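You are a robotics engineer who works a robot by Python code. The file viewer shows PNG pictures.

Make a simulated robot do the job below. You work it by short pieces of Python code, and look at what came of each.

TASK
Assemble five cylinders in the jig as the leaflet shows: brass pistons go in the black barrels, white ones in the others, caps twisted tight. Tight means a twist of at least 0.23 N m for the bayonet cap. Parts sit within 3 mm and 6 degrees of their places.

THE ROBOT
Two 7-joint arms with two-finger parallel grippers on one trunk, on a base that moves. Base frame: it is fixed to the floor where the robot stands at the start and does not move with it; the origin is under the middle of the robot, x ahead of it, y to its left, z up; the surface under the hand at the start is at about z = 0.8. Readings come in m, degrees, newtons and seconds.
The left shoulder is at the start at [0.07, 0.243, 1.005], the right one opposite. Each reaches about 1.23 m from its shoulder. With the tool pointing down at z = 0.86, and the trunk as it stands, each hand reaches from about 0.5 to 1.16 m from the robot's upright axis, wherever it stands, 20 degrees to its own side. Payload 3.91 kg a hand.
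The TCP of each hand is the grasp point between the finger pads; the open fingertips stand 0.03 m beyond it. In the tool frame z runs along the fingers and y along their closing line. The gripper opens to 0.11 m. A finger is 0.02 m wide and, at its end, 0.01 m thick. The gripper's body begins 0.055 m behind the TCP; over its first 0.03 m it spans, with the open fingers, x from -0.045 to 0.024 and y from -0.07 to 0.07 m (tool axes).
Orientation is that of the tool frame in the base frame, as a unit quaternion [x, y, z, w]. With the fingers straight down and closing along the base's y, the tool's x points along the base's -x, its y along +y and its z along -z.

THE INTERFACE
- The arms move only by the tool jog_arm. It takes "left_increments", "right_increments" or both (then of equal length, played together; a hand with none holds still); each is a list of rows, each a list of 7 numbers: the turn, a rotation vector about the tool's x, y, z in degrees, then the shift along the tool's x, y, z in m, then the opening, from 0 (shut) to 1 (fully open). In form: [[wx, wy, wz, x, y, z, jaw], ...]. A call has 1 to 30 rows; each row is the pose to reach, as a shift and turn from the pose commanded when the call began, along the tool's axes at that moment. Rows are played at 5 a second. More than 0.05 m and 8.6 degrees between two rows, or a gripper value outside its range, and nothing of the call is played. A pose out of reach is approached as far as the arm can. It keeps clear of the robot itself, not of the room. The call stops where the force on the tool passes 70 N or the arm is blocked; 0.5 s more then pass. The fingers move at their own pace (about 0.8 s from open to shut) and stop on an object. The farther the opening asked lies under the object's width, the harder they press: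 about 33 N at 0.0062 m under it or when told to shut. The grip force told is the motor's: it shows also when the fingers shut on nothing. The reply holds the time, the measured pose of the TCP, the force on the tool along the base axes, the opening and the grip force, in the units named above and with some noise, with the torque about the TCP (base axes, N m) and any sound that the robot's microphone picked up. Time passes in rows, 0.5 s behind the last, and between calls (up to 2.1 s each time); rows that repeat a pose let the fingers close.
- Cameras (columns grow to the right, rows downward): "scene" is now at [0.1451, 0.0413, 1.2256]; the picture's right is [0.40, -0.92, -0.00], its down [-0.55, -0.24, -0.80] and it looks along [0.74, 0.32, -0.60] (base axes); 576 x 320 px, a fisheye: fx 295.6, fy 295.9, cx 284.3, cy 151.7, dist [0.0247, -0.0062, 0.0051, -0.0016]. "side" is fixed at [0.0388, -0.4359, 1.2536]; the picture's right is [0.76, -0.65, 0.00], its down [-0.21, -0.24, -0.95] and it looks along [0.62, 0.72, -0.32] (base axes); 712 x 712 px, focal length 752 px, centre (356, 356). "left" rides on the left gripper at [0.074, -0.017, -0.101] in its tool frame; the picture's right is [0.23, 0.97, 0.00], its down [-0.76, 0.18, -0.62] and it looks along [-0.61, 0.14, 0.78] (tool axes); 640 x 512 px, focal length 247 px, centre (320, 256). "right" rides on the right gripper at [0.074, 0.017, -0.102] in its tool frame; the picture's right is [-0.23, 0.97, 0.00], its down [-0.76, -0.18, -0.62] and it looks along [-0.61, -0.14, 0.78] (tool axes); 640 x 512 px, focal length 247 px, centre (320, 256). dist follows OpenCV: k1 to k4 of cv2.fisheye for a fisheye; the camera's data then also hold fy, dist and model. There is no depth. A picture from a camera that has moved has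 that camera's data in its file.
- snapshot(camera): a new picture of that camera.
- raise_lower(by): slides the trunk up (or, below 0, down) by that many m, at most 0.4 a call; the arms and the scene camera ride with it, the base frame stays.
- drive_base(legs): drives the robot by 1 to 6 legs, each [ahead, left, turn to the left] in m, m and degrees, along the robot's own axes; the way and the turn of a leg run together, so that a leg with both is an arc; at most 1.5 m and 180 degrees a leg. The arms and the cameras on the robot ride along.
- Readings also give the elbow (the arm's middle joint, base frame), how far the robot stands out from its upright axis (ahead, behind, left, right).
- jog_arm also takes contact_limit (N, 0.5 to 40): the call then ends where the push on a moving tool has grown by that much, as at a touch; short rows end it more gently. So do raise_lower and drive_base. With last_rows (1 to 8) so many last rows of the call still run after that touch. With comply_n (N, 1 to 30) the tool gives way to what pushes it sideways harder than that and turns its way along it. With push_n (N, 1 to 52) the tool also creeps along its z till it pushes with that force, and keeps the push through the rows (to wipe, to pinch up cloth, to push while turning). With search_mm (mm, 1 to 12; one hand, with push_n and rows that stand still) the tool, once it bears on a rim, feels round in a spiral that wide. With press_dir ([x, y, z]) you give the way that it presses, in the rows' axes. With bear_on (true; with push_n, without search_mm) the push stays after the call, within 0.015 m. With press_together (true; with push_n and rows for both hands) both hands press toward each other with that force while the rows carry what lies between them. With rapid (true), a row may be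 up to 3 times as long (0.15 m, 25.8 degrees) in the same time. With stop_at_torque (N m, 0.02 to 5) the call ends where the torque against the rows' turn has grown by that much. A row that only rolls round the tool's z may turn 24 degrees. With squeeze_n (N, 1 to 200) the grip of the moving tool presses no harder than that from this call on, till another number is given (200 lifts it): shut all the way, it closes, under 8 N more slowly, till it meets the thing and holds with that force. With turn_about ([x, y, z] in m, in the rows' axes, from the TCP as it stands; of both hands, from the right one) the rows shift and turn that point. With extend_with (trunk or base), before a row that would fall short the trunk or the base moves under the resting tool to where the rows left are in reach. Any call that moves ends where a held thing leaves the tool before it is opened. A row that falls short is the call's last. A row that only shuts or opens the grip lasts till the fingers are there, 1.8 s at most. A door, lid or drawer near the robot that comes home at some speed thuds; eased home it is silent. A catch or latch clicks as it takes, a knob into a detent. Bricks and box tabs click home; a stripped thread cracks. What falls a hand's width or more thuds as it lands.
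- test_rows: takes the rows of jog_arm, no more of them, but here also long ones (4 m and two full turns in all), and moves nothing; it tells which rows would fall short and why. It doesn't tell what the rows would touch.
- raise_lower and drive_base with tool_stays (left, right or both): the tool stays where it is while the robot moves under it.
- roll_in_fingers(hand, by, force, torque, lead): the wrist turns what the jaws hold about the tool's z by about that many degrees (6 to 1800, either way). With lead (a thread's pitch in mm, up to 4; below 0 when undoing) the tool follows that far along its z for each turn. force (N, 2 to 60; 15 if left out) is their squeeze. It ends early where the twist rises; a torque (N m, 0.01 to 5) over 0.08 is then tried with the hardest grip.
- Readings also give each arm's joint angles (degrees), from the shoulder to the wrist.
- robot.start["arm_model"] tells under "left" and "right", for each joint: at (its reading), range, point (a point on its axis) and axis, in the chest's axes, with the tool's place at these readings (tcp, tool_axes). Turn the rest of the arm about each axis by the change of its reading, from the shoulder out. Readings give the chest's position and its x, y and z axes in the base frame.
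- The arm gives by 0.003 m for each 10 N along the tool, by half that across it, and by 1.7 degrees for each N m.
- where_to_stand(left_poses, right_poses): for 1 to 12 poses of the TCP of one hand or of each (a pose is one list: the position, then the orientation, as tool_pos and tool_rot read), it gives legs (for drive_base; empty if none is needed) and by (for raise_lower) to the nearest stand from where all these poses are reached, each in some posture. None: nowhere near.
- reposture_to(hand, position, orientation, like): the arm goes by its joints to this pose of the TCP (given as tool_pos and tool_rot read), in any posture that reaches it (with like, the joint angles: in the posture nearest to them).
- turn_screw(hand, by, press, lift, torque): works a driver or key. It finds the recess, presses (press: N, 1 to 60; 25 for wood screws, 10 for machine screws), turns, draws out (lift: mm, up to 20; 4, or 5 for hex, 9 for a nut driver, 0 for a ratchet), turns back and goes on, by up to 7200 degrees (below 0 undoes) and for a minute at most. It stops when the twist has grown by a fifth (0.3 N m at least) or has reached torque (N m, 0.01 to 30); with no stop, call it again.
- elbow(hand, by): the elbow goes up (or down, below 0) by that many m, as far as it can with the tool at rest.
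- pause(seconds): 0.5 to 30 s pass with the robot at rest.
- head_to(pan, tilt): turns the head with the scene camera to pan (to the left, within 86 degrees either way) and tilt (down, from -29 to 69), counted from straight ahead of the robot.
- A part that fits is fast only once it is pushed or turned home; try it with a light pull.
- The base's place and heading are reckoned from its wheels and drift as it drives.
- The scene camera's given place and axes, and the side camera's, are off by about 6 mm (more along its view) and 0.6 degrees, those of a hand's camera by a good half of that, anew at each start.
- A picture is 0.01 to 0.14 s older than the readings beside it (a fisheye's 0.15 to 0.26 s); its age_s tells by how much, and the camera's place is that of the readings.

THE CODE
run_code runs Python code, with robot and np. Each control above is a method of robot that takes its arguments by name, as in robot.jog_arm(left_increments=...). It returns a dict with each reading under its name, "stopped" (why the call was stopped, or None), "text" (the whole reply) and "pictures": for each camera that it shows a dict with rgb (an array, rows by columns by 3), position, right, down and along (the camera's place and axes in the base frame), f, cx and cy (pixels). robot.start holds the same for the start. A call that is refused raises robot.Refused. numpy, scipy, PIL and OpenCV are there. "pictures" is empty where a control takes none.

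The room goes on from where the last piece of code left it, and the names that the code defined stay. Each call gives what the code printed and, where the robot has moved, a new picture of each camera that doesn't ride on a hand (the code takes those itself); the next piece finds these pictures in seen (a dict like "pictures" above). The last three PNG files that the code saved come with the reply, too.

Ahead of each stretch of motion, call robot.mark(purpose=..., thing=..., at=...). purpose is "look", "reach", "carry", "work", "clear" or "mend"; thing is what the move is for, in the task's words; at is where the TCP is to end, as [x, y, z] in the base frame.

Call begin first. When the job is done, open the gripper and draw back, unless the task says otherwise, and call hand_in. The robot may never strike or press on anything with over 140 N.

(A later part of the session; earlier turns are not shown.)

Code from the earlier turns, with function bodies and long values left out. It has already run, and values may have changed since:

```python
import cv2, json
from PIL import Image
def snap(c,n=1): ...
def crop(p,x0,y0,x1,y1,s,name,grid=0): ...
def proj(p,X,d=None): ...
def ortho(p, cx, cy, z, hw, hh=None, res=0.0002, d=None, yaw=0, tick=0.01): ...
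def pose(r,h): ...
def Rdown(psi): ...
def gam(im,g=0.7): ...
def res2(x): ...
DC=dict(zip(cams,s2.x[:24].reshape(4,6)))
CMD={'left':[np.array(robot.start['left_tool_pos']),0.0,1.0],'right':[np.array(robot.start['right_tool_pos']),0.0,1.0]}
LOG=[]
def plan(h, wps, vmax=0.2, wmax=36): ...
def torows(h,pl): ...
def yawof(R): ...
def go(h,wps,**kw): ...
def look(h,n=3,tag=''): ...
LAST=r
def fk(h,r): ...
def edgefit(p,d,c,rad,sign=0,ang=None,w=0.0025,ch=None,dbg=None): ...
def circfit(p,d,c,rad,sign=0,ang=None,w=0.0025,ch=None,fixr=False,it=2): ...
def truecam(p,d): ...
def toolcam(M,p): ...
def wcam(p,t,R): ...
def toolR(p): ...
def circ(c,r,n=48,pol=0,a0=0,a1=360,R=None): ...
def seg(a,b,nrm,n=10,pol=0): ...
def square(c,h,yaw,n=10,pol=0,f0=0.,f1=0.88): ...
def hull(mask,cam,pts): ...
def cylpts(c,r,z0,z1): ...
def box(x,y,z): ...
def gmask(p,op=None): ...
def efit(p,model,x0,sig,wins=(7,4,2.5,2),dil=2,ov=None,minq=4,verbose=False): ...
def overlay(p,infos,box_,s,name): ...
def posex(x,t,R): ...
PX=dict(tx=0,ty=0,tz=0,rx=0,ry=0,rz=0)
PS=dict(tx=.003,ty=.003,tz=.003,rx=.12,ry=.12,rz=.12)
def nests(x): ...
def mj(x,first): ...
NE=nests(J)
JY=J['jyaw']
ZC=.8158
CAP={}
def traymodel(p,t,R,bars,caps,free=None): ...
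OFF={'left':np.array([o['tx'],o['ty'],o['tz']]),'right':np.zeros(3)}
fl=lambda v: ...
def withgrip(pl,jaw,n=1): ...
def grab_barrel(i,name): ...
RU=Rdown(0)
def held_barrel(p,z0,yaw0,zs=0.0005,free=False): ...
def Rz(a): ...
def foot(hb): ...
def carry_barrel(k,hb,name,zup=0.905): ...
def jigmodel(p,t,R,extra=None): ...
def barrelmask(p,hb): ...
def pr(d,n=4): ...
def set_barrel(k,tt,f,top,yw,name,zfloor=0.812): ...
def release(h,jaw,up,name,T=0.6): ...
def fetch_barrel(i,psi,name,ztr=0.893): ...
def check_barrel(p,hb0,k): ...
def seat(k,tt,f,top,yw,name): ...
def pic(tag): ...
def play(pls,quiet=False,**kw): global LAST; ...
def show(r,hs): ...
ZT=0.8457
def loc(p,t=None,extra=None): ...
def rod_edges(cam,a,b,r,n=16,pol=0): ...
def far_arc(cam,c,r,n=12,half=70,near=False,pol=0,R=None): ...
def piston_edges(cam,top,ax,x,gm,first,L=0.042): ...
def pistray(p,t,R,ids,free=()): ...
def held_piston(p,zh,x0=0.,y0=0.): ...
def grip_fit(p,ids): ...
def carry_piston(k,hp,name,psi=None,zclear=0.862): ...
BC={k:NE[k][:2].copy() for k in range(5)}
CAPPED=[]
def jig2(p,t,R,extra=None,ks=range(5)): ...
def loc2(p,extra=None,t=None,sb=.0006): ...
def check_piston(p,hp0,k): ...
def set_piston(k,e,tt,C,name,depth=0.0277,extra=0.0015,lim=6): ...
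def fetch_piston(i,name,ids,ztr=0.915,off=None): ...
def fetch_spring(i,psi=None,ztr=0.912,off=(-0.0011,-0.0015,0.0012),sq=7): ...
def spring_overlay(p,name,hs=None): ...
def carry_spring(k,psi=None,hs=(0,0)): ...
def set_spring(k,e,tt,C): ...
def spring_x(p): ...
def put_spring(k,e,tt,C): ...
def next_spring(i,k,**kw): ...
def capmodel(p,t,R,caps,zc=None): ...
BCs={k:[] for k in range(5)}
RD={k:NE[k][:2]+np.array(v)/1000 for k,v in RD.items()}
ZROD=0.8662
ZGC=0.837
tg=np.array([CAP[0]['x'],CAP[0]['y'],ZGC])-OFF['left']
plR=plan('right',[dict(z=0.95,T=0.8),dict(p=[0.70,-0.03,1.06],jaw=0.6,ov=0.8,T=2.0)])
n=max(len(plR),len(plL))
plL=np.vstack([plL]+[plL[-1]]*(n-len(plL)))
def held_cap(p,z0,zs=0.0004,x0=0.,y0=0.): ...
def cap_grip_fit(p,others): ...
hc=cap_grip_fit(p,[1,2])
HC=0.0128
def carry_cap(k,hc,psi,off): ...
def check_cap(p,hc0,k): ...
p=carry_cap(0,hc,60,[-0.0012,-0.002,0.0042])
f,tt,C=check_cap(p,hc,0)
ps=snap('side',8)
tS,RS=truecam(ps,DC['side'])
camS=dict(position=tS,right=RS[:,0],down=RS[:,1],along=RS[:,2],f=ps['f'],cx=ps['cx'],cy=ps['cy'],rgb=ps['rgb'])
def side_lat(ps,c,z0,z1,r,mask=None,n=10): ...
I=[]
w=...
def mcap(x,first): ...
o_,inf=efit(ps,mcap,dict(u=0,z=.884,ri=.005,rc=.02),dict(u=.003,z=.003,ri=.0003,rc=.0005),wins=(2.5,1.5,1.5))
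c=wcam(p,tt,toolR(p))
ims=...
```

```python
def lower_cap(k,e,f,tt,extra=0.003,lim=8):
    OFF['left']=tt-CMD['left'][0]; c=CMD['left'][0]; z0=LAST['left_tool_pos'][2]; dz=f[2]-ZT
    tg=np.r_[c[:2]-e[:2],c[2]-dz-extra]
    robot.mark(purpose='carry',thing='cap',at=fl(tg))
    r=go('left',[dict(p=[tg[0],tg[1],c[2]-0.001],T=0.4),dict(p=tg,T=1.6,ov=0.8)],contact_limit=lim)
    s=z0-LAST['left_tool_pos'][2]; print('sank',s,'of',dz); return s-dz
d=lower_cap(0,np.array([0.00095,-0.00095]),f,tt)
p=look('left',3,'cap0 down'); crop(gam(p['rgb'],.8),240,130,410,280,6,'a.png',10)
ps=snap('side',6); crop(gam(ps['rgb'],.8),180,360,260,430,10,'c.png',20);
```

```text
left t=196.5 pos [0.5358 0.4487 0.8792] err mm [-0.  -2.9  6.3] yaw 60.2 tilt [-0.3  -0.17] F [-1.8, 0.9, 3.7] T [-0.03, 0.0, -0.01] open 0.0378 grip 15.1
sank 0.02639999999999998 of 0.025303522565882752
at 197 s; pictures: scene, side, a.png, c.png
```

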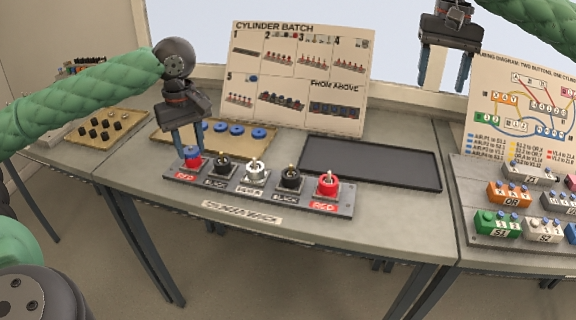

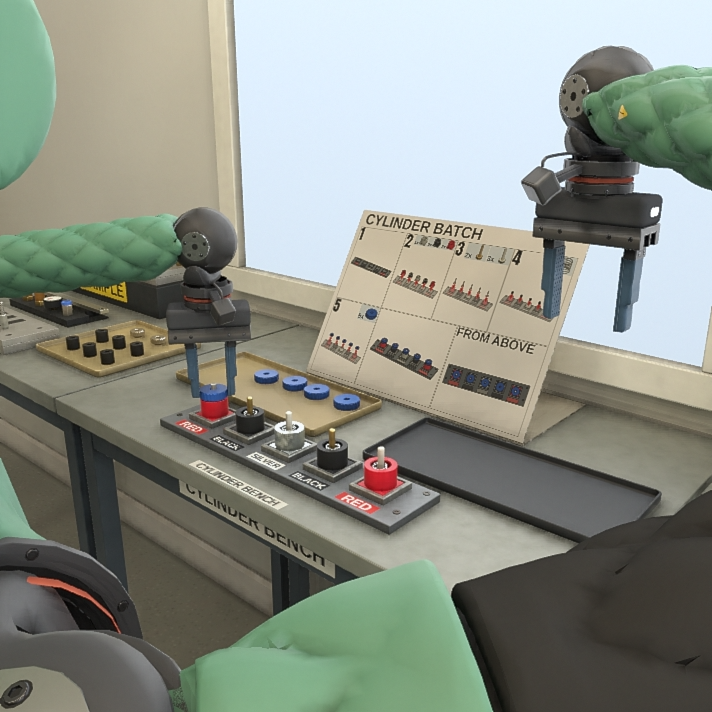

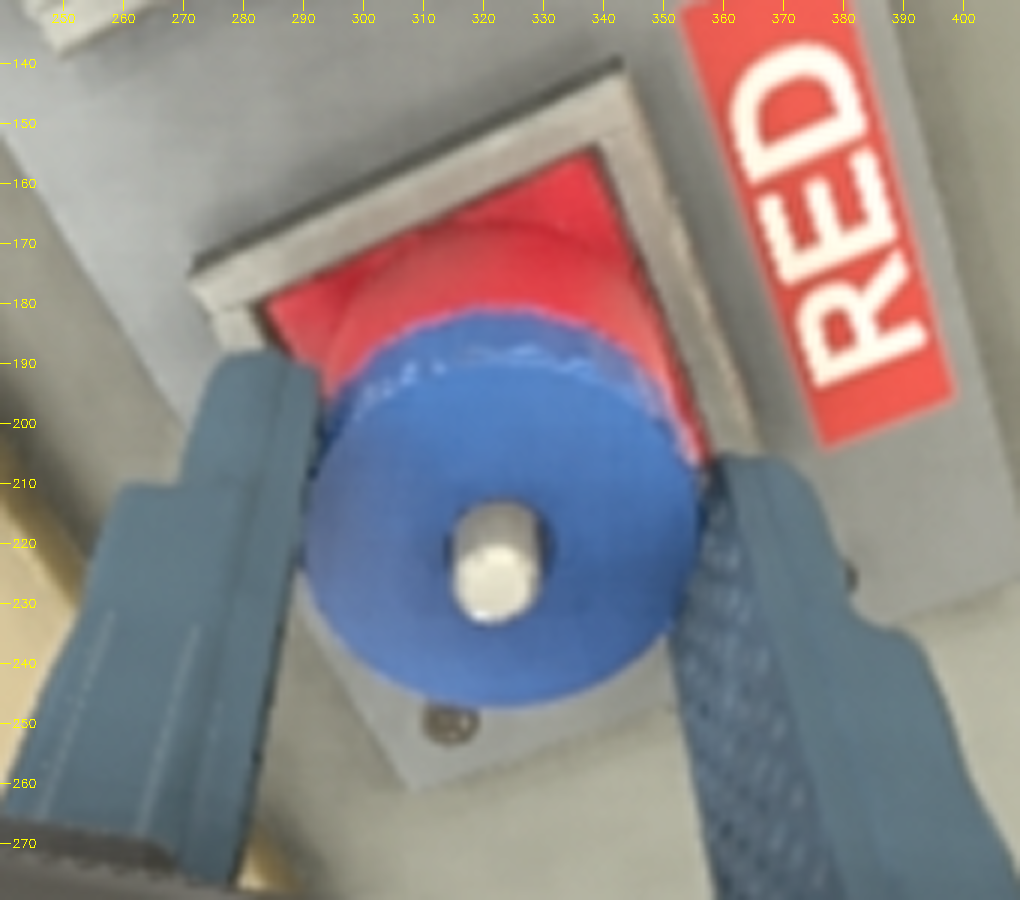

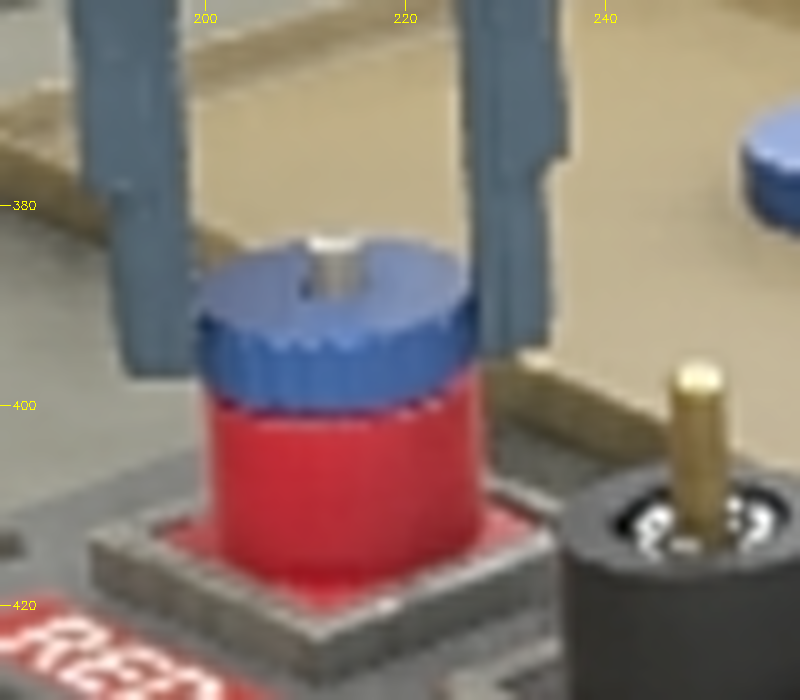

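```python
def twist(hc,deg,step,torque,push=10,sq=None,ramp=True):
    global LAST
    h='left'; err=np.array(LAST[h+'_tool_pos'])-CMD[h][0]; y0=yawof(pose(LAST,h)[1]); z0=LAST[h+'_tool_pos'][2]
    a=[]; cur=0.
    if ramp: a=[0.]; cur=step/2; a.append(cur)
    while abs(cur)<abs(deg)-1e-6 and len(a)<30:
        cur=np.sign(deg)*min(abs(deg),abs(cur)+step); a.append(cur)
    ta=[-hc['x'],hc['y'],-hc['z']+0.006]
    kw=dict(turn_about=fl(ta),stop_at_torque=torque)
    if push: kw['push_n']=push
    if sq: kw['squeeze_n']=sq
    robot.mark(purpose='work',thing='cap',at=fl(CMD[h][0]))
    r=robot.jog_arm(left_increments=[[0.,0.,float(v),0.,0.,0.,0.] for v in a],**kw)
    t,R=pose(r,h); turned=(y0-yawof(R)+180)%360-180
    psi=CMD[h][1]-(turned if r['stopped'] else a[-1]); off=np.array([hc['x'],hc['y'],0])
    pos=CMD[h][0]+Rz(CMD[h][1])@off-Rz(psi)@off; pos[2]+=t[2]-z0
    CMD[h]=[pos,psi,0.0]; LAST=r; LOG.append(r); show(r,[h]); print('turned',turned,'dz',t[2]-z0); return r
r=twist(hc,110,4,0.3)
print(r['text'])
p=look('left',3,'cap0 twisted'); crop(gam(p['rgb'],.8),240,130,410,280,6,'a.png',10)
ps=snap('side',6); crop(gam(ps['rgb'],.8),180,360,260,430,10,'c.png',20);
```

```text
left t=204.0 pos [0.535  0.452  0.8775] err mm [-0.4 -1.5  6.3] yaw -34.6 tilt [-0.03 -0.11] F [0.6, -0.5, -0.3] T [-0.01, 0.01, -0.01] open 0.0385 grip 15.7
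    ['stopped in row 27 (left hand): the torque grew by the amount asked; the commanded pose is now the measured one']
turned 94.70847714660499 dz -0.0017000000000000348
time_s: 204.0
left_tool_pos: [0.535, 0.452, 0.8775]
left_tool_rot: [0.297, 0.955, -0.001, 0.0]
left_ft_force: [0.6, -0.5, -0.3]
left_wrist_torque: [-0.01, 0.01, -0.01]
left_opening: 0.0385
left_gripper_force: 15.7
left_joint angles: [72.7, 84.4, -62.9, 130.4, 94.8, -98.4, 11.4]
left_elbow: [0.1564, 0.776, 0.996]
right_tool_pos: [0.6998, -0.0312, 1.0619]
right_tool_rot: [-0.065, 0.998, -0.003, -0.003]
right_ft_force: [-0.2, -0.2, -0.3]
right_wrist_torque: [-0.01, 0.03, 0.06]
right_opening: 0.0659
right_gripper_force: 0.1
right_joint angles: [106.7, 31.5, -83.0, 103.6, -72.4, 101.7, -112.8]
right_elbow: [0.5287, -0.4933, 1.148]
left joints allow a turn about the tool's z of: [180.0, -160.0]
trunk travel left (down, up): [-0.449, 0.491]
robot x, y, heading: [-0.0008, -0.0004, 0.2]
stands out: [0.755, 0.27, 0.867, 0.57]
chest position: [0.0078, 0.003, 1.0041]
chest axes: [[1.0, -0.0001, -0.008], [0.0001, 1.0, -0.0028], [0.008, 0.0028, 1.0]]
head pan, tilt: [23.5, 36.0]
stopped in row 27 (left hand): the torque grew by the amount asked; the commanded pose is now the measured one
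at 204 s; pictures: scene, side, a.png, c.png
```

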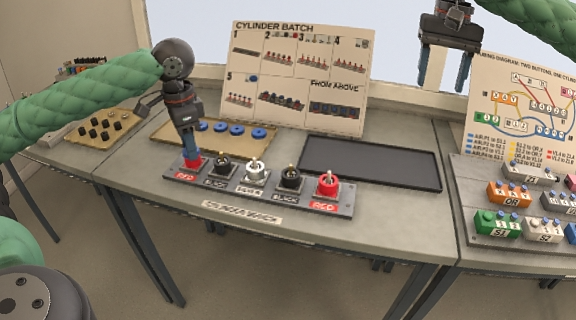

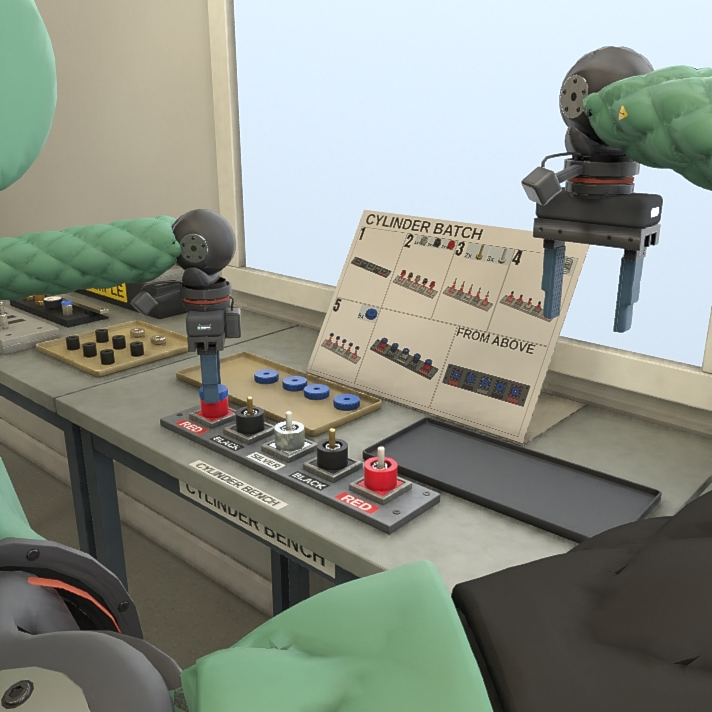

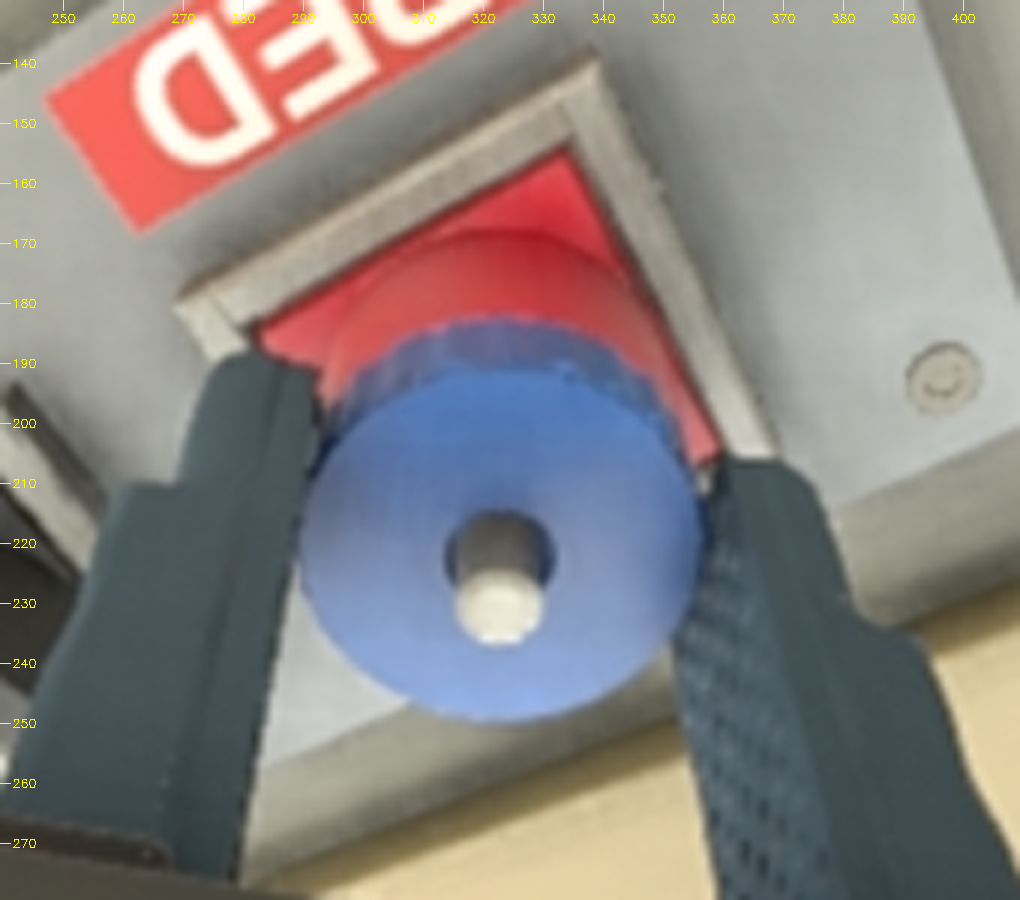

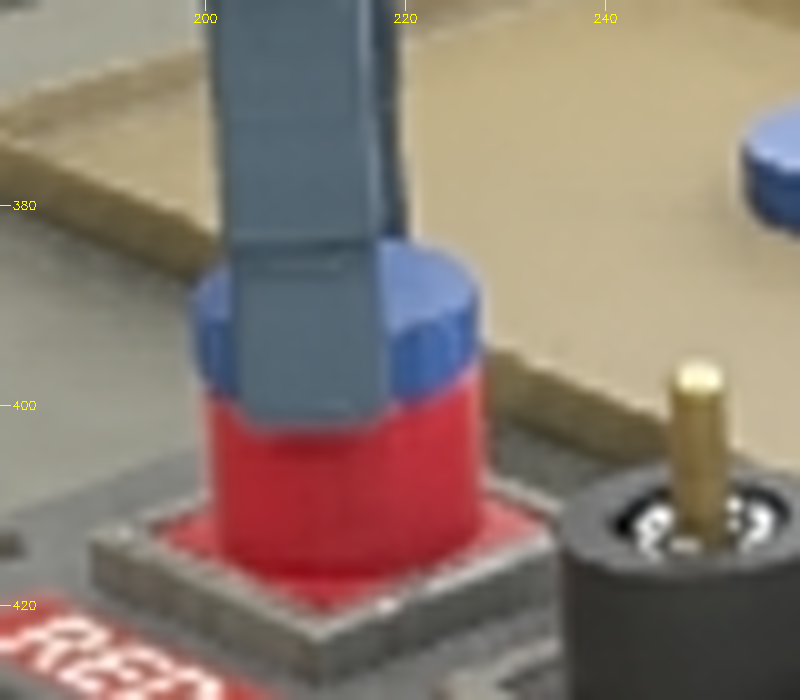

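```python
r=twist(hc,7,0.7,0.32,push=None,ramp=False)
```

```text
left t=205.8 pos [0.5352 0.4515 0.8777] err mm [-0.2 -2.   6.3] yaw -38.2 tilt [-0.11  0.04] F [-0.6, 0.9, -0.6] T [0.07, 0.08, 0.03] open 0.0385 grip 16.3
    ['stopped in row 7 (left hand): the torque grew by the amount asked; the commanded pose is now the measured one']
turned 3.6235805579266867 dz 0.000200000000000089
at 206 s; pictures: scene, side
```

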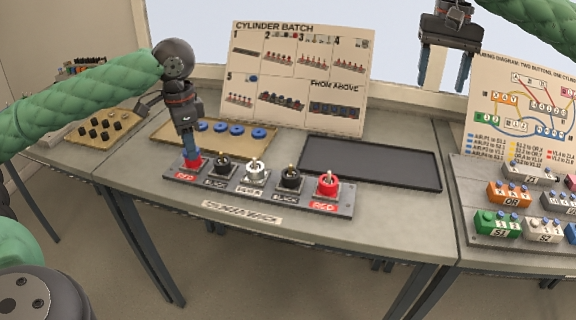

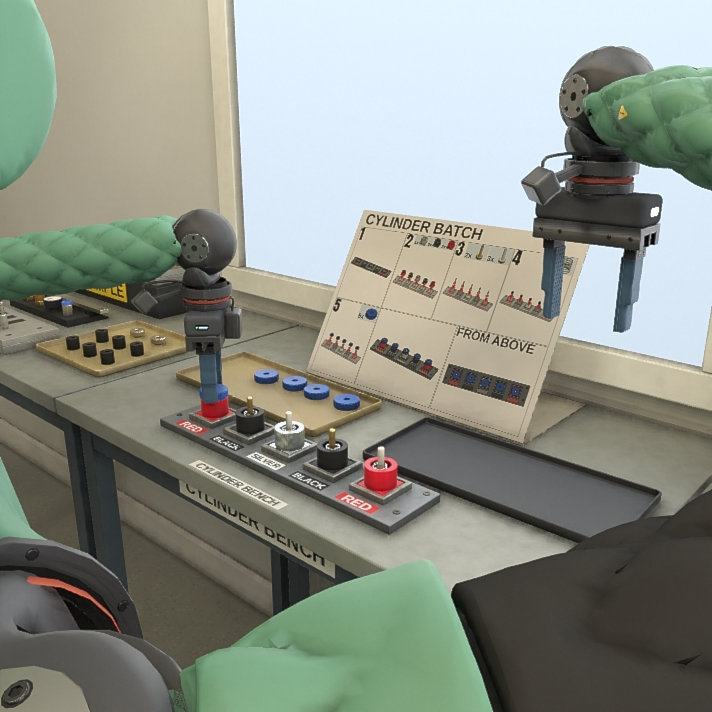

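```python
p2=look('left',6,'cap0 retwisted'); p1=pic('cap0 twisted'); p0=pic('cap0 down')
ims=[];ims2=[]
for q in (p0,p1,p2):
    cam=wcam(q,np.zeros(3),RU)
    tq,Rq,Cq,inf=loc2(q,lambda m:hull(m,cam,cylpts([.0015,0],.0205,-.034,-.020)),sb=.0003)
    c=wcam(q,tq,Rq); c['rgb']=gam(q['rgb'],.8)
    ims.append(ortho(c,*NE[0],0.03,res=0.00012,yaw=JY,tick=0))
    # unrolled rim in the tool's frame
    hq,_=held_cap(q,-0.0212,0.0003,.001,0); print(pr(hq))
    th=np.radians(np.linspace(110,270,1500)); zz=np.linspace(0.003,-0.014,130)
    Xw=np.array([[hq['x']+.0198*np.cos(a),hq['y']+.0198*np.sin(a),hq['z']+z] for z in zz for a in th]); uv=proj(cam,Xw)-.5
    u=cv2.remap(q['rgb'],uv[:,0].reshape(130,-1).astype(np.float32),uv[:,1].reshape(130,-1).astype(np.float32),cv2.INTER_CUBIC)
    ims2.append(np.clip((u.astype(float)-60)*2.2+40,0,255).astype(np.uint8))
Image.fromarray(np.vstack([np.hstack(ims)]+ims2)).save('a.png')
```

```text
loc {'tx': -0.0007, 'ty': 0.0006, 'tz': 0.0023, 'rx': 0.0632, 'ry': 0.0387, 'rz': -0.0315, 'db': -0.0, 'ri': 0.0122, 'ro': 0.0196, 'zt': 0.0001} 210 0.28 0.64 OFF [-0.3538 -2.3901  6.2944]
   barrels-nests mm [[0.4, -0.5], [-0.7, 0.3], [0.6, 0.0], [-0.3, 0.6], [0.4, 0.7]]
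{'x': 0.001, 'y': -0.0, 'z': -0.0212, 'ri': 0.0054, 'rc': 0.0198, 'H': 0.0101}
loc {'tx': -0.0007, 'ty': 0.0008, 'tz': 0.0014, 'rx': -0.0125, 'ry': -0.0057, 'rz': -0.0371, 'db': 0.0001, 'ri': 0.012, 'ro': 0.0196, 'zt': -0.0} 144 0.27 0.82 OFF [-0.3631 -2.1761  5.4064]
   barrels-nests mm [[0.4, -0.5], [-0.4, -0.3], [0.6, 0.0], [-0.3, 0.6], [0.4, 0.7]]
{'x': 0.0023, 'y': 0.0002, 'z': -0.0211, 'ri': 0.0054, 'rc': 0.02, 'H': 0.0113}
loc {'tx': -0.0003, 'ty': 0.0001, 'tz': 0.0006, 'rx': 0.0121, 'ry': 0.0019, 'rz': -0.0162, 'db': 0.0, 'ri': 0.012, 'ro': 0.0196, 'zt': -0.0001} 125 0.22 0.85 OFF [ 0.0169 -2.8331  4.6427]
   barrels-nests mm [[0.4, -0.5], [-0.5, -0.2], [0.6, 0.0], [-0.3, 0.6], [0.4, 0.7]]
{'x': 0.0022, 'y': 0.0002, 'z': -0.0211, 'ri': 0.0054, 'rc': 0.0199, 'H': 0.0114}
at 206 s; pictures: a.png
```

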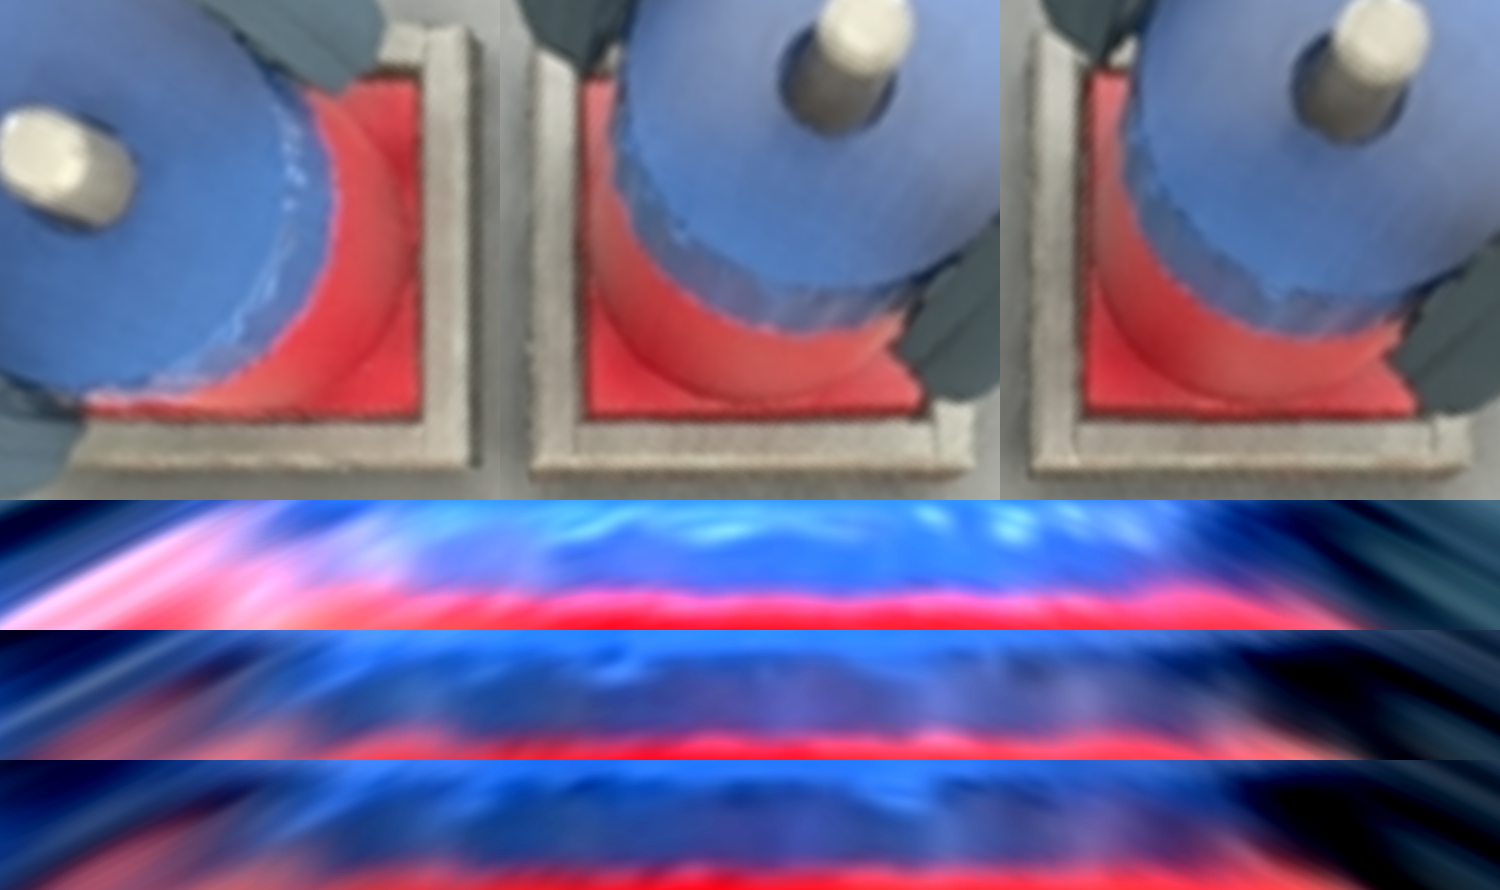

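```python
OFF['left']=np.array([0.0,-0.0027,0.0049])
r=release('left',0.43,0.027,'cap'); show(r,['left'])
CAPPED.append(0)
p=look('left',4,'cap0 released')
tq,Rq,Cq,inf=loc2(p,sb=.0003)
def cap_on(p,c,k):
    gm=gmask(p)
    hull(gm,c,cylpts(BC[k],.0048,.857,.867))
    def m(x,first):
        cc=np.array([x['x'],x['y'],x['z']]); return c,[(far_arc(c,cc-[0,0,.0005],x['rc'],30,70),gm),(far_arc(c,cc-[0,0,.0112],x['rc'],30,60,near=True),gm)]
    o_,i_=efit(p,m,dict(x=BC[k][0],y=BC[k][1],z=.8575,rc=.0198),dict(x=.0007,y=.0007,z=.002,rc=.0001),wins=(4,2.5,2),dil=1)
    print('cap top',np.round((np.array([o_['x'],o_['y']])-NE[k][:2])*1000,1),round(o_['z'],4)); return i_
i2=cap_on(p,wcam(p,tq,Rq),0)
overlay(p,[inf,i2],(170,100,450,280),5,'a.png')
ps=snap('side',6); crop(gam(ps['rgb'],.8),180,360,260,430,10,'c.png',20);
```

```text
left t=207.2 pos [0.5345 0.4502 0.9046] err mm [-0.9 -3.3  6.2] yaw -37.9 tilt [-0.07  0.15] F [-0.1, -0.5, -0.6] T [-0.04, 0.0, 0.01] open 0.0476 grip 0.1
loc {'tx': 0.0001, 'ty': -0.0003, 'tz': 0.0012, 'rx': -0.0778, 'ry': -0.0235, 'rz': 0.1215, 'db': 0.0, 'ri': 0.012, 'ro': 0.0195, 'zt': -0.0} 179 0.22 0.85 OFF [ 0.0654 -2.979   6.0765]
   barrels-nests mm [[0.4, -0.5], [-0.2, -0.2], [0.6, 0.0], [-0.3, 0.6], [0.4, 0.7]]
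cap top [ 0.5 -0.5] 0.8562
at 207 s; pictures: scene, side, a.png, c.png
```

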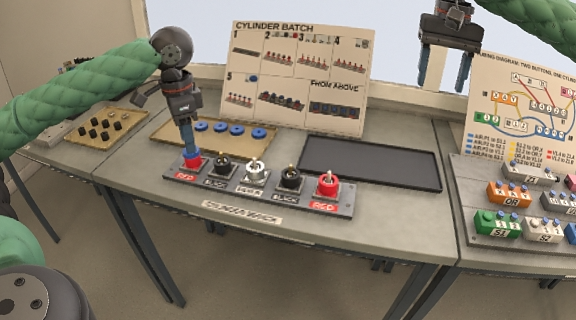

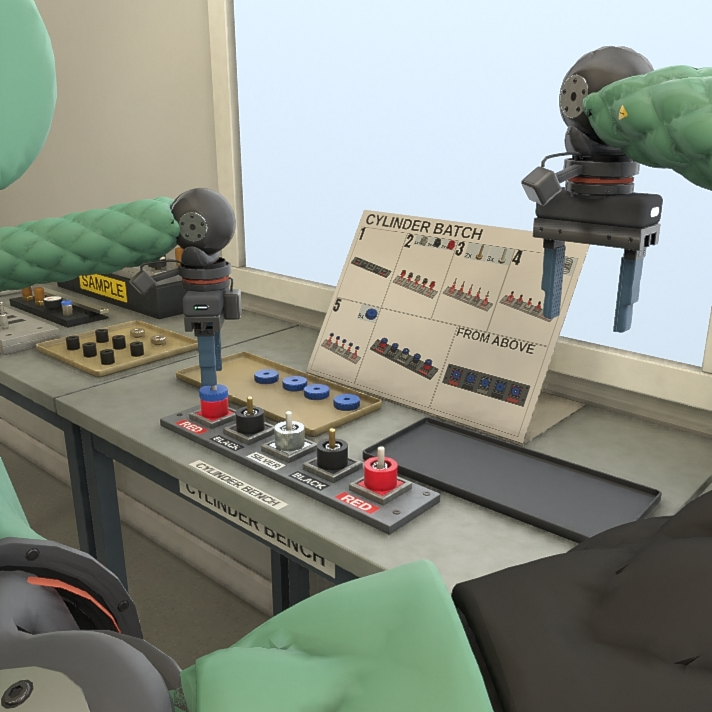

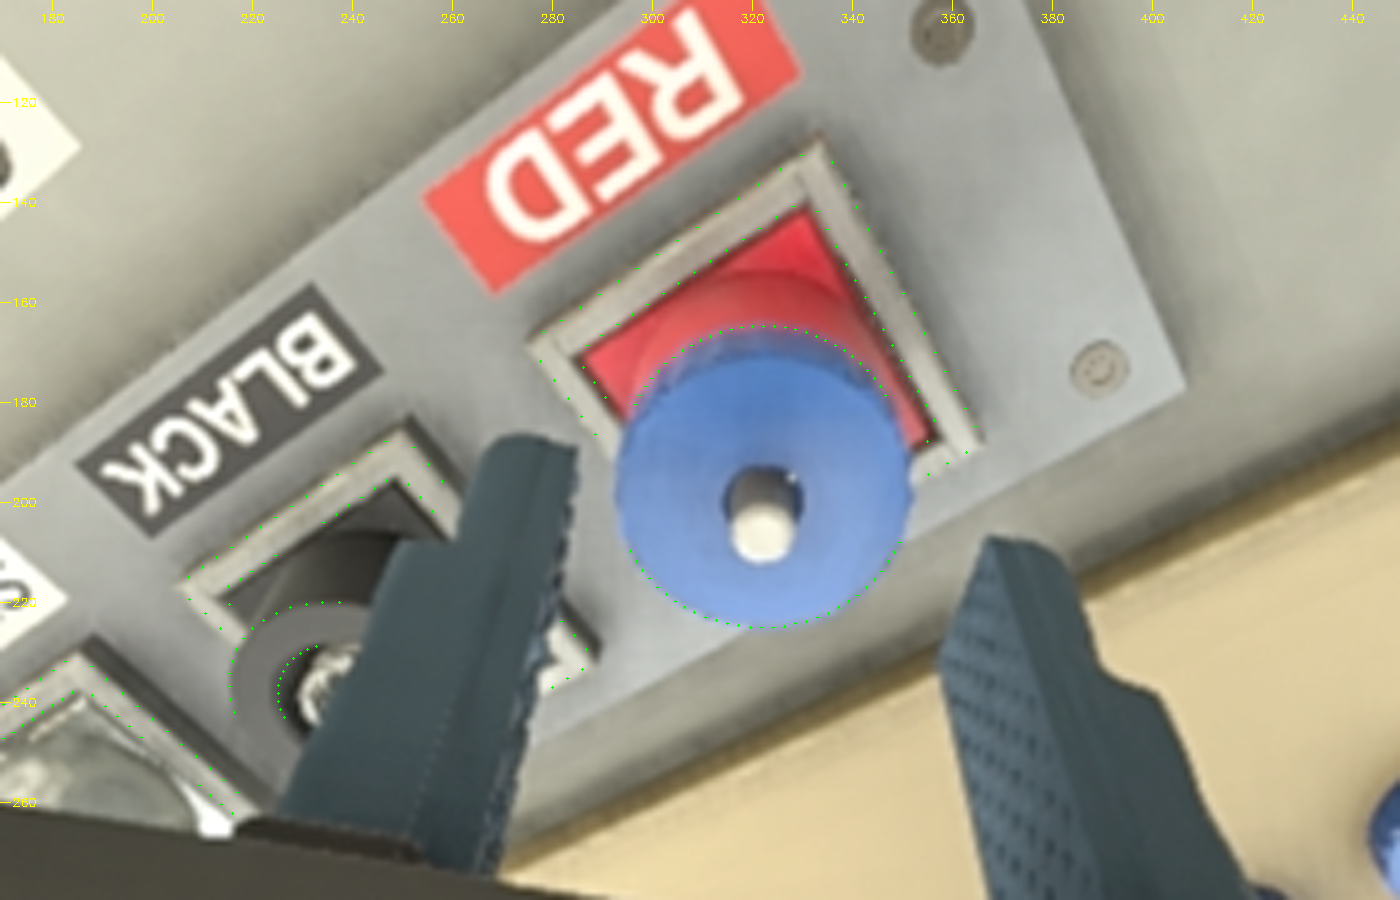

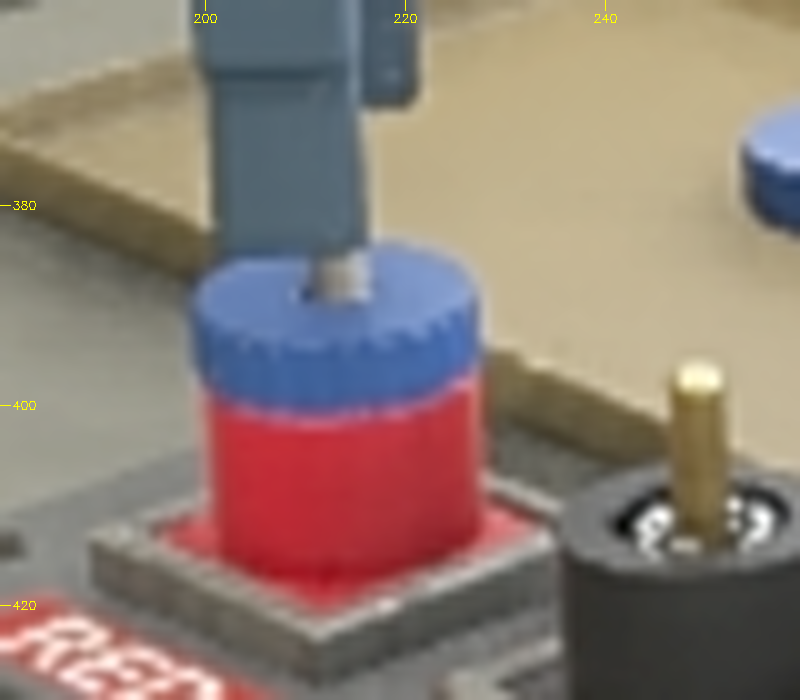

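```python
def fetch_cap(i,psi,off,others,ztr=0.905):
    OFF['left']=np.array(off); tg=np.array([CAP[i]['x'],CAP[i]['y'],ZGC])-OFF['left']
    robot.mark(purpose='reach',thing='cap',at=fl(tg))
    pl_=plan('left',[dict(z=ztr,T=0.5),dict(p=[tg[0],tg[1],ztr-0.02],psi=psi,ov=0.6),dict(p=tg,ov=0.25,T=1.1)])
    r=play({'left':withgrip(pl_,0.0)},squeeze_n=18)
    assert 0.036<r['left_opening']<0.041
    p=look('left',3,f'c{i} held'); return cap_grip_fit(p,others)
hc=fetch_cap(1,-40,[-0.0012,-0.0024,0.0058],[2,3,4])
```

```text
left t=211.4 pos [0.6897 0.5475 0.8379] err mm [-1.7 -2.   6.7] yaw -39.8 tilt [0.25 0.03] F [-0.2, -0.1, 0.3] T [0.0, -0.02, 0.0] open 0.0381 grip 15.7
loc {'tx': -0.0003, 'ty': 0.0013, 'tz': -0.0003, 'rx': 0.0061, 'ry': 0.0019, 'rz': 0.0007, 'ri': 0.005, 'rc': 0.0196} 6 0.08
held {'x': 0.0019, 'y': -0.0001, 'z': -0.0209, 'ri': 0.0052, 'rc': 0.0197, 'H': 0.0116} 97 0.13 z by loc -0.0209006974956637
at 211 s; pictures: scene, side, b.png
```

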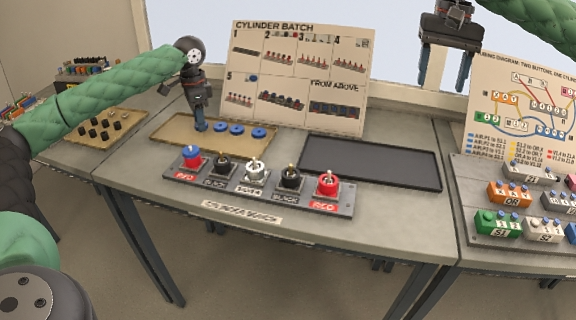

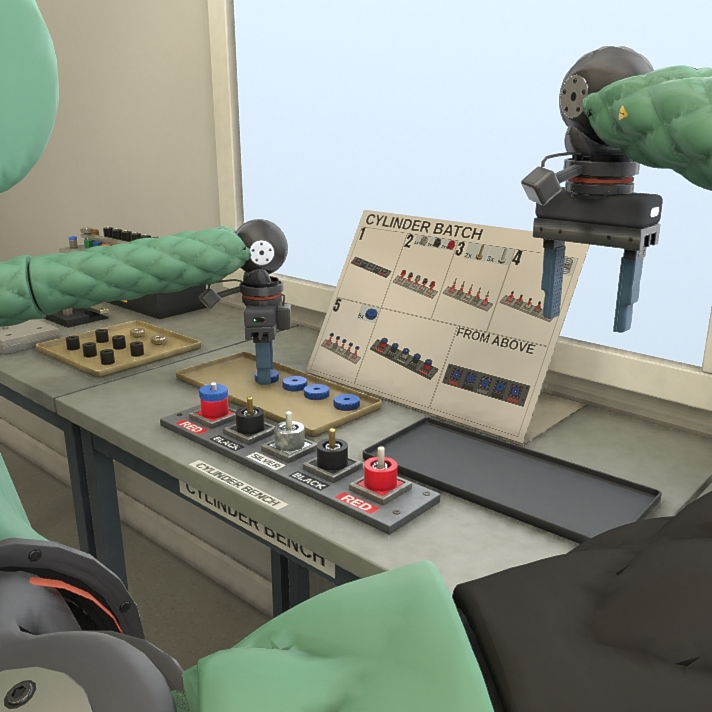

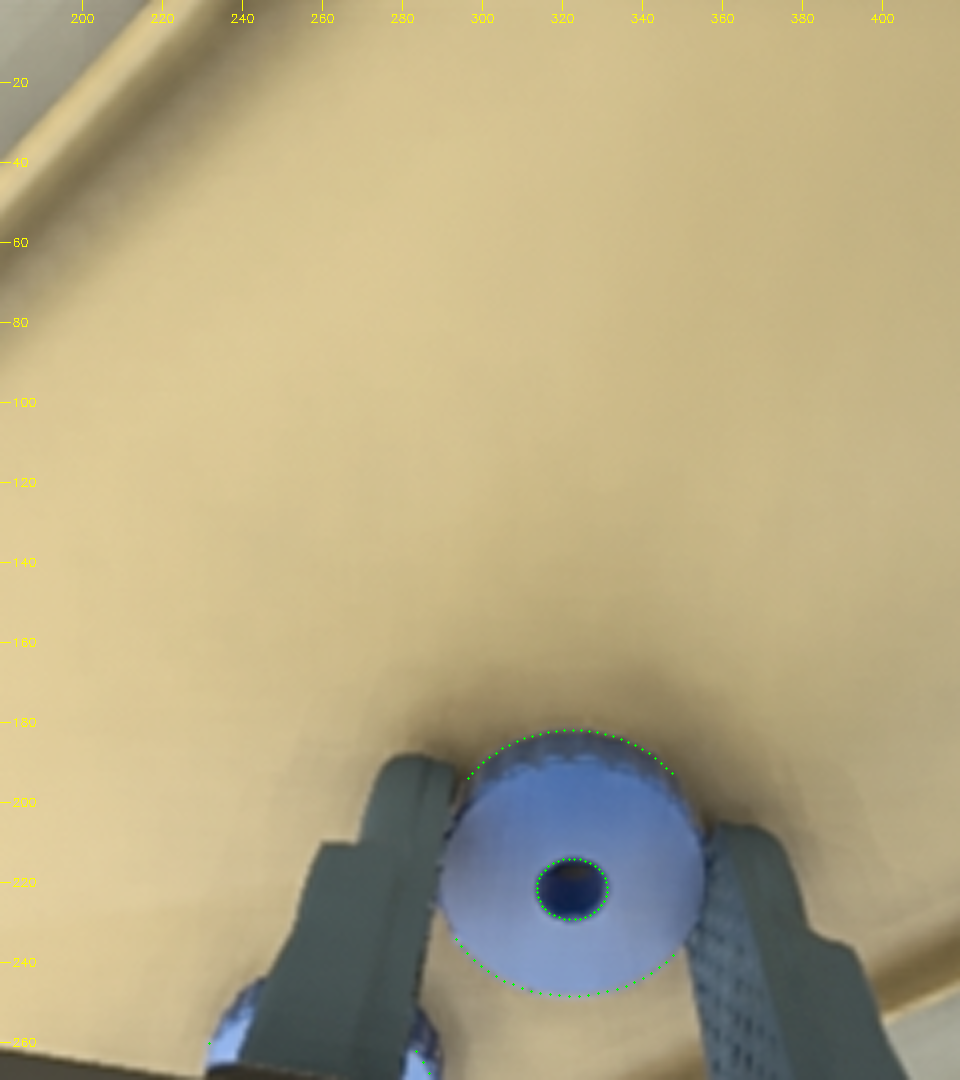

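```python
hc['z']=-0.0214; hc['x']=0.0022
p=carry_cap(1,hc,10,[-0.0003,-0.0028,0.0058])
f,tt,C=check_cap(p,hc,1)
def side_check(k,f):
    ps=snap('side',6); camS['rgb']=ps['rgb']; I=[]
    u1,rr,w,inf=side_lat(ps,NE[k][:2],.853,.861,.004); I.append(inf)
    u2,rr,w,inf=side_lat(ps,NE[k][:2],.828,.843,.0195); I.append(inf)
    def mcap(x,first):
        c=np.r_[NE[k][:2],x['z']]+x['u']*w
        return camS,[(circ(c,x['ri'],24,1),None),(far_arc(camS,c,x['rc'],20,55),None),(far_arc(camS,c-[0,0,.011],x['rc'],20,70,near=True),None)]
    o_,inf=efit(ps,mcap,dict(u=0,z=f[2]+HC,ri=.005,rc=.02),dict(u=.003,z=.003,ri=.0003,rc=.0005),wins=(2.5,1.5,1.5)); I.append(inf)
    print('side: cap-rod %.2f cap-barrel %.2f'%(o_['u']*1000-u1,o_['u']*1000-u2),'| hand cam: %.2f %.2f'%((f[:2]-RD[k])@w[:2]*1000,(f[:2]-BC[k])@w[:2]*1000),w)
    uv=proj(camS,np.r_[NE[k][:2],.86])[0].astype(int); overlay(ps,I,(uv[0]-35,uv[1]-35,uv[0]+35,uv[1]+35),9,'c.png')
side_check(1,f)
```

```text
left t=214.9 pos [0.5435 0.372  0.9052] err mm [-0.2 -3.1  5.6] yaw 10.6 tilt [0.22 0.14] F [-0.1, 1.7, 0.2] T [-0.01, 0.0, -0.04] open 0.0381 grip 16.0
held {'x': 0.002, 'y': 0.0, 'z': -0.0214, 'ri': 0.0053, 'rc': 0.0199, 'H': 0.0115} 97 0.18
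loc {'tx': 0.0004, 'ty': 0.0005, 'tz': 0.0004, 'rx': 0.0589, 'ry': 0.0001, 'rz': -0.0039, 'db': 0.0001, 'ri': 0.0121, 'ro': 0.0194, 'zt': -0.0001} 464 0.3 0.72 OFF [ 0.0556 -2.2793  6.2421]
   barrels-nests mm [[0.4, -0.5], [-0.4, -0.3], [0.6, 0.0], [-0.2, 0.7], [0.4, 0.7]]
cap foot - rod mm [-0.1596  0.9313  5.4521] - barrel [ 0.4586  0.5353 25.9521]
side: cap-rod -0.14 cap-barrel 1.07 | hand cam: -0.63 0.10 [ 0.8478 -0.5304  0.    ]
at 215 s; pictures: scene, side, a.png, c.png
```

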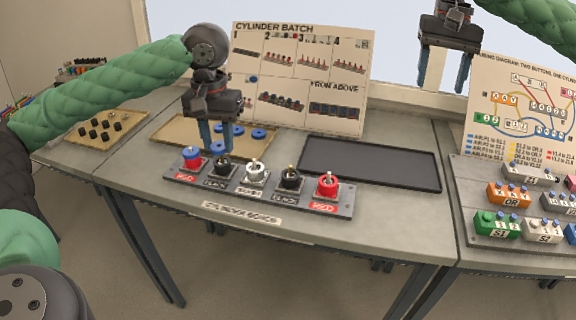

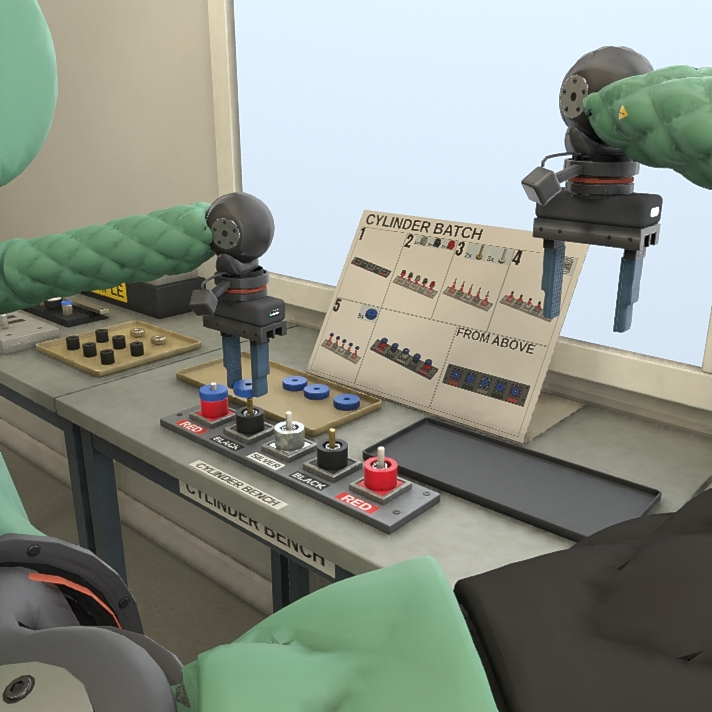

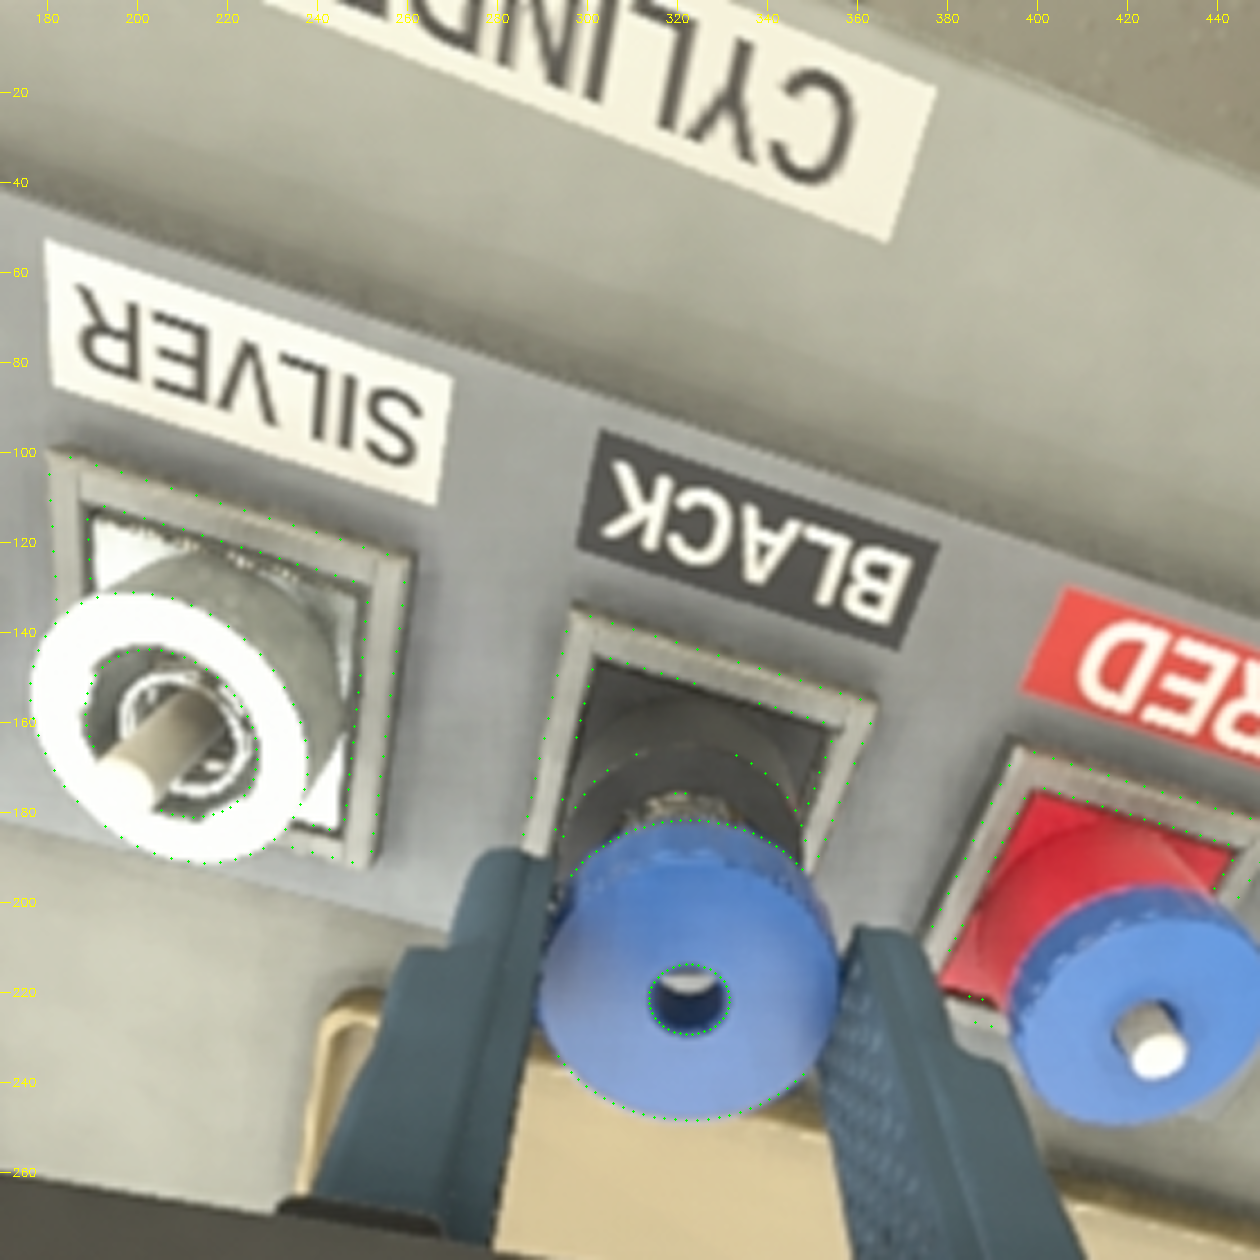

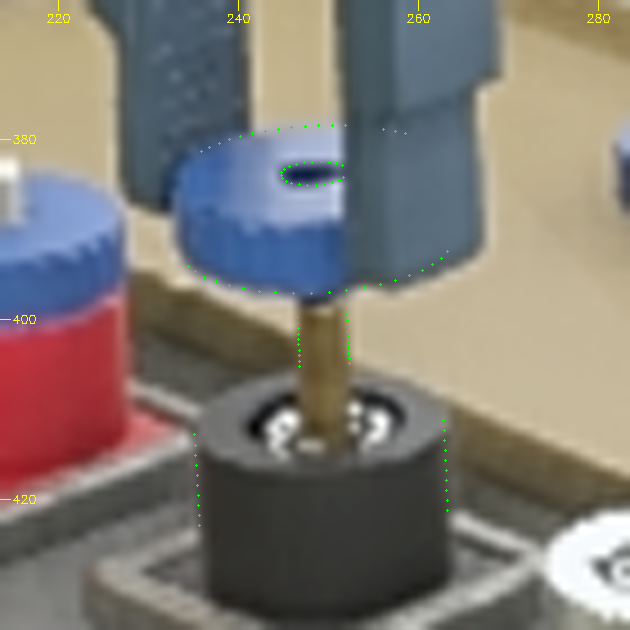

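```python
def cap_err(k,f,C): return f[:2]-(RD[k]+C[k])/2
d=lower_cap(1,cap_err(1,f,C),f,tt)
assert d>-0.001
p=look('left',2,'cap1 down'); crop(gam(p['rgb'],.8),240,130,410,280,4,'b.png',10)
r=twist(hc,84,7,0.33,push=8)
if not r['stopped']:
    r=twist(hc,33,1.5,0.34,push=None,ramp=False)
p=look('left',3,'cap1 twisted'); crop(gam(p['rgb'],.8),240,130,410,280,6,'a.png',10)
ps=snap('side',6); crop(gam(ps['rgb'],.8),190,365,290,445,9,'c.png',20);
```

```text
left t=217.5 pos [0.5436 0.373  0.8793] err mm [ 0.1 -1.4  5.6] yaw 10.6 tilt [0.23 0.02] F [-0.1, -1.2, 2.8] T [-0.06, -0.03, -0.01] open 0.0381 grip 16.5
    ["stopped in row 9 (left hand): the force on the tool changed by as much as was asked; the commanded pose now lies on the row's line, as far along as the tool got"]
sank 0.025900000000000034 of 0.0259521055502816
left t=220.7 pos [0.5453 0.3747 0.8767] err mm [ 0.1 -2.1  5.6] yaw -73.1 tilt [0.32 0.05] F [1.3, 0.5, 5.7] T [0.01, -0.09, 0.09] open 0.0377 grip 14.7
turned 83.62940930460832 dz -0.0025999999999999357
left t=224.5 pos [0.5458 0.3748 0.8762] err mm [-0.  -2.1  5.6] yaw -90.8 tilt [ 0.24 -0.08] F [0.2, -0.5, -1.4] T [-0.05, -0.04, 0.05] open 0.0377 grip 16.0
    ['stopped in row 13 (left hand): the torque grew by the amount asked; the commanded pose is now the measured one']
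turned 17.735585783571082 dz -0.000500000000000056
at 225 s; pictures: scene, side, b.png, a.png, c.png
```

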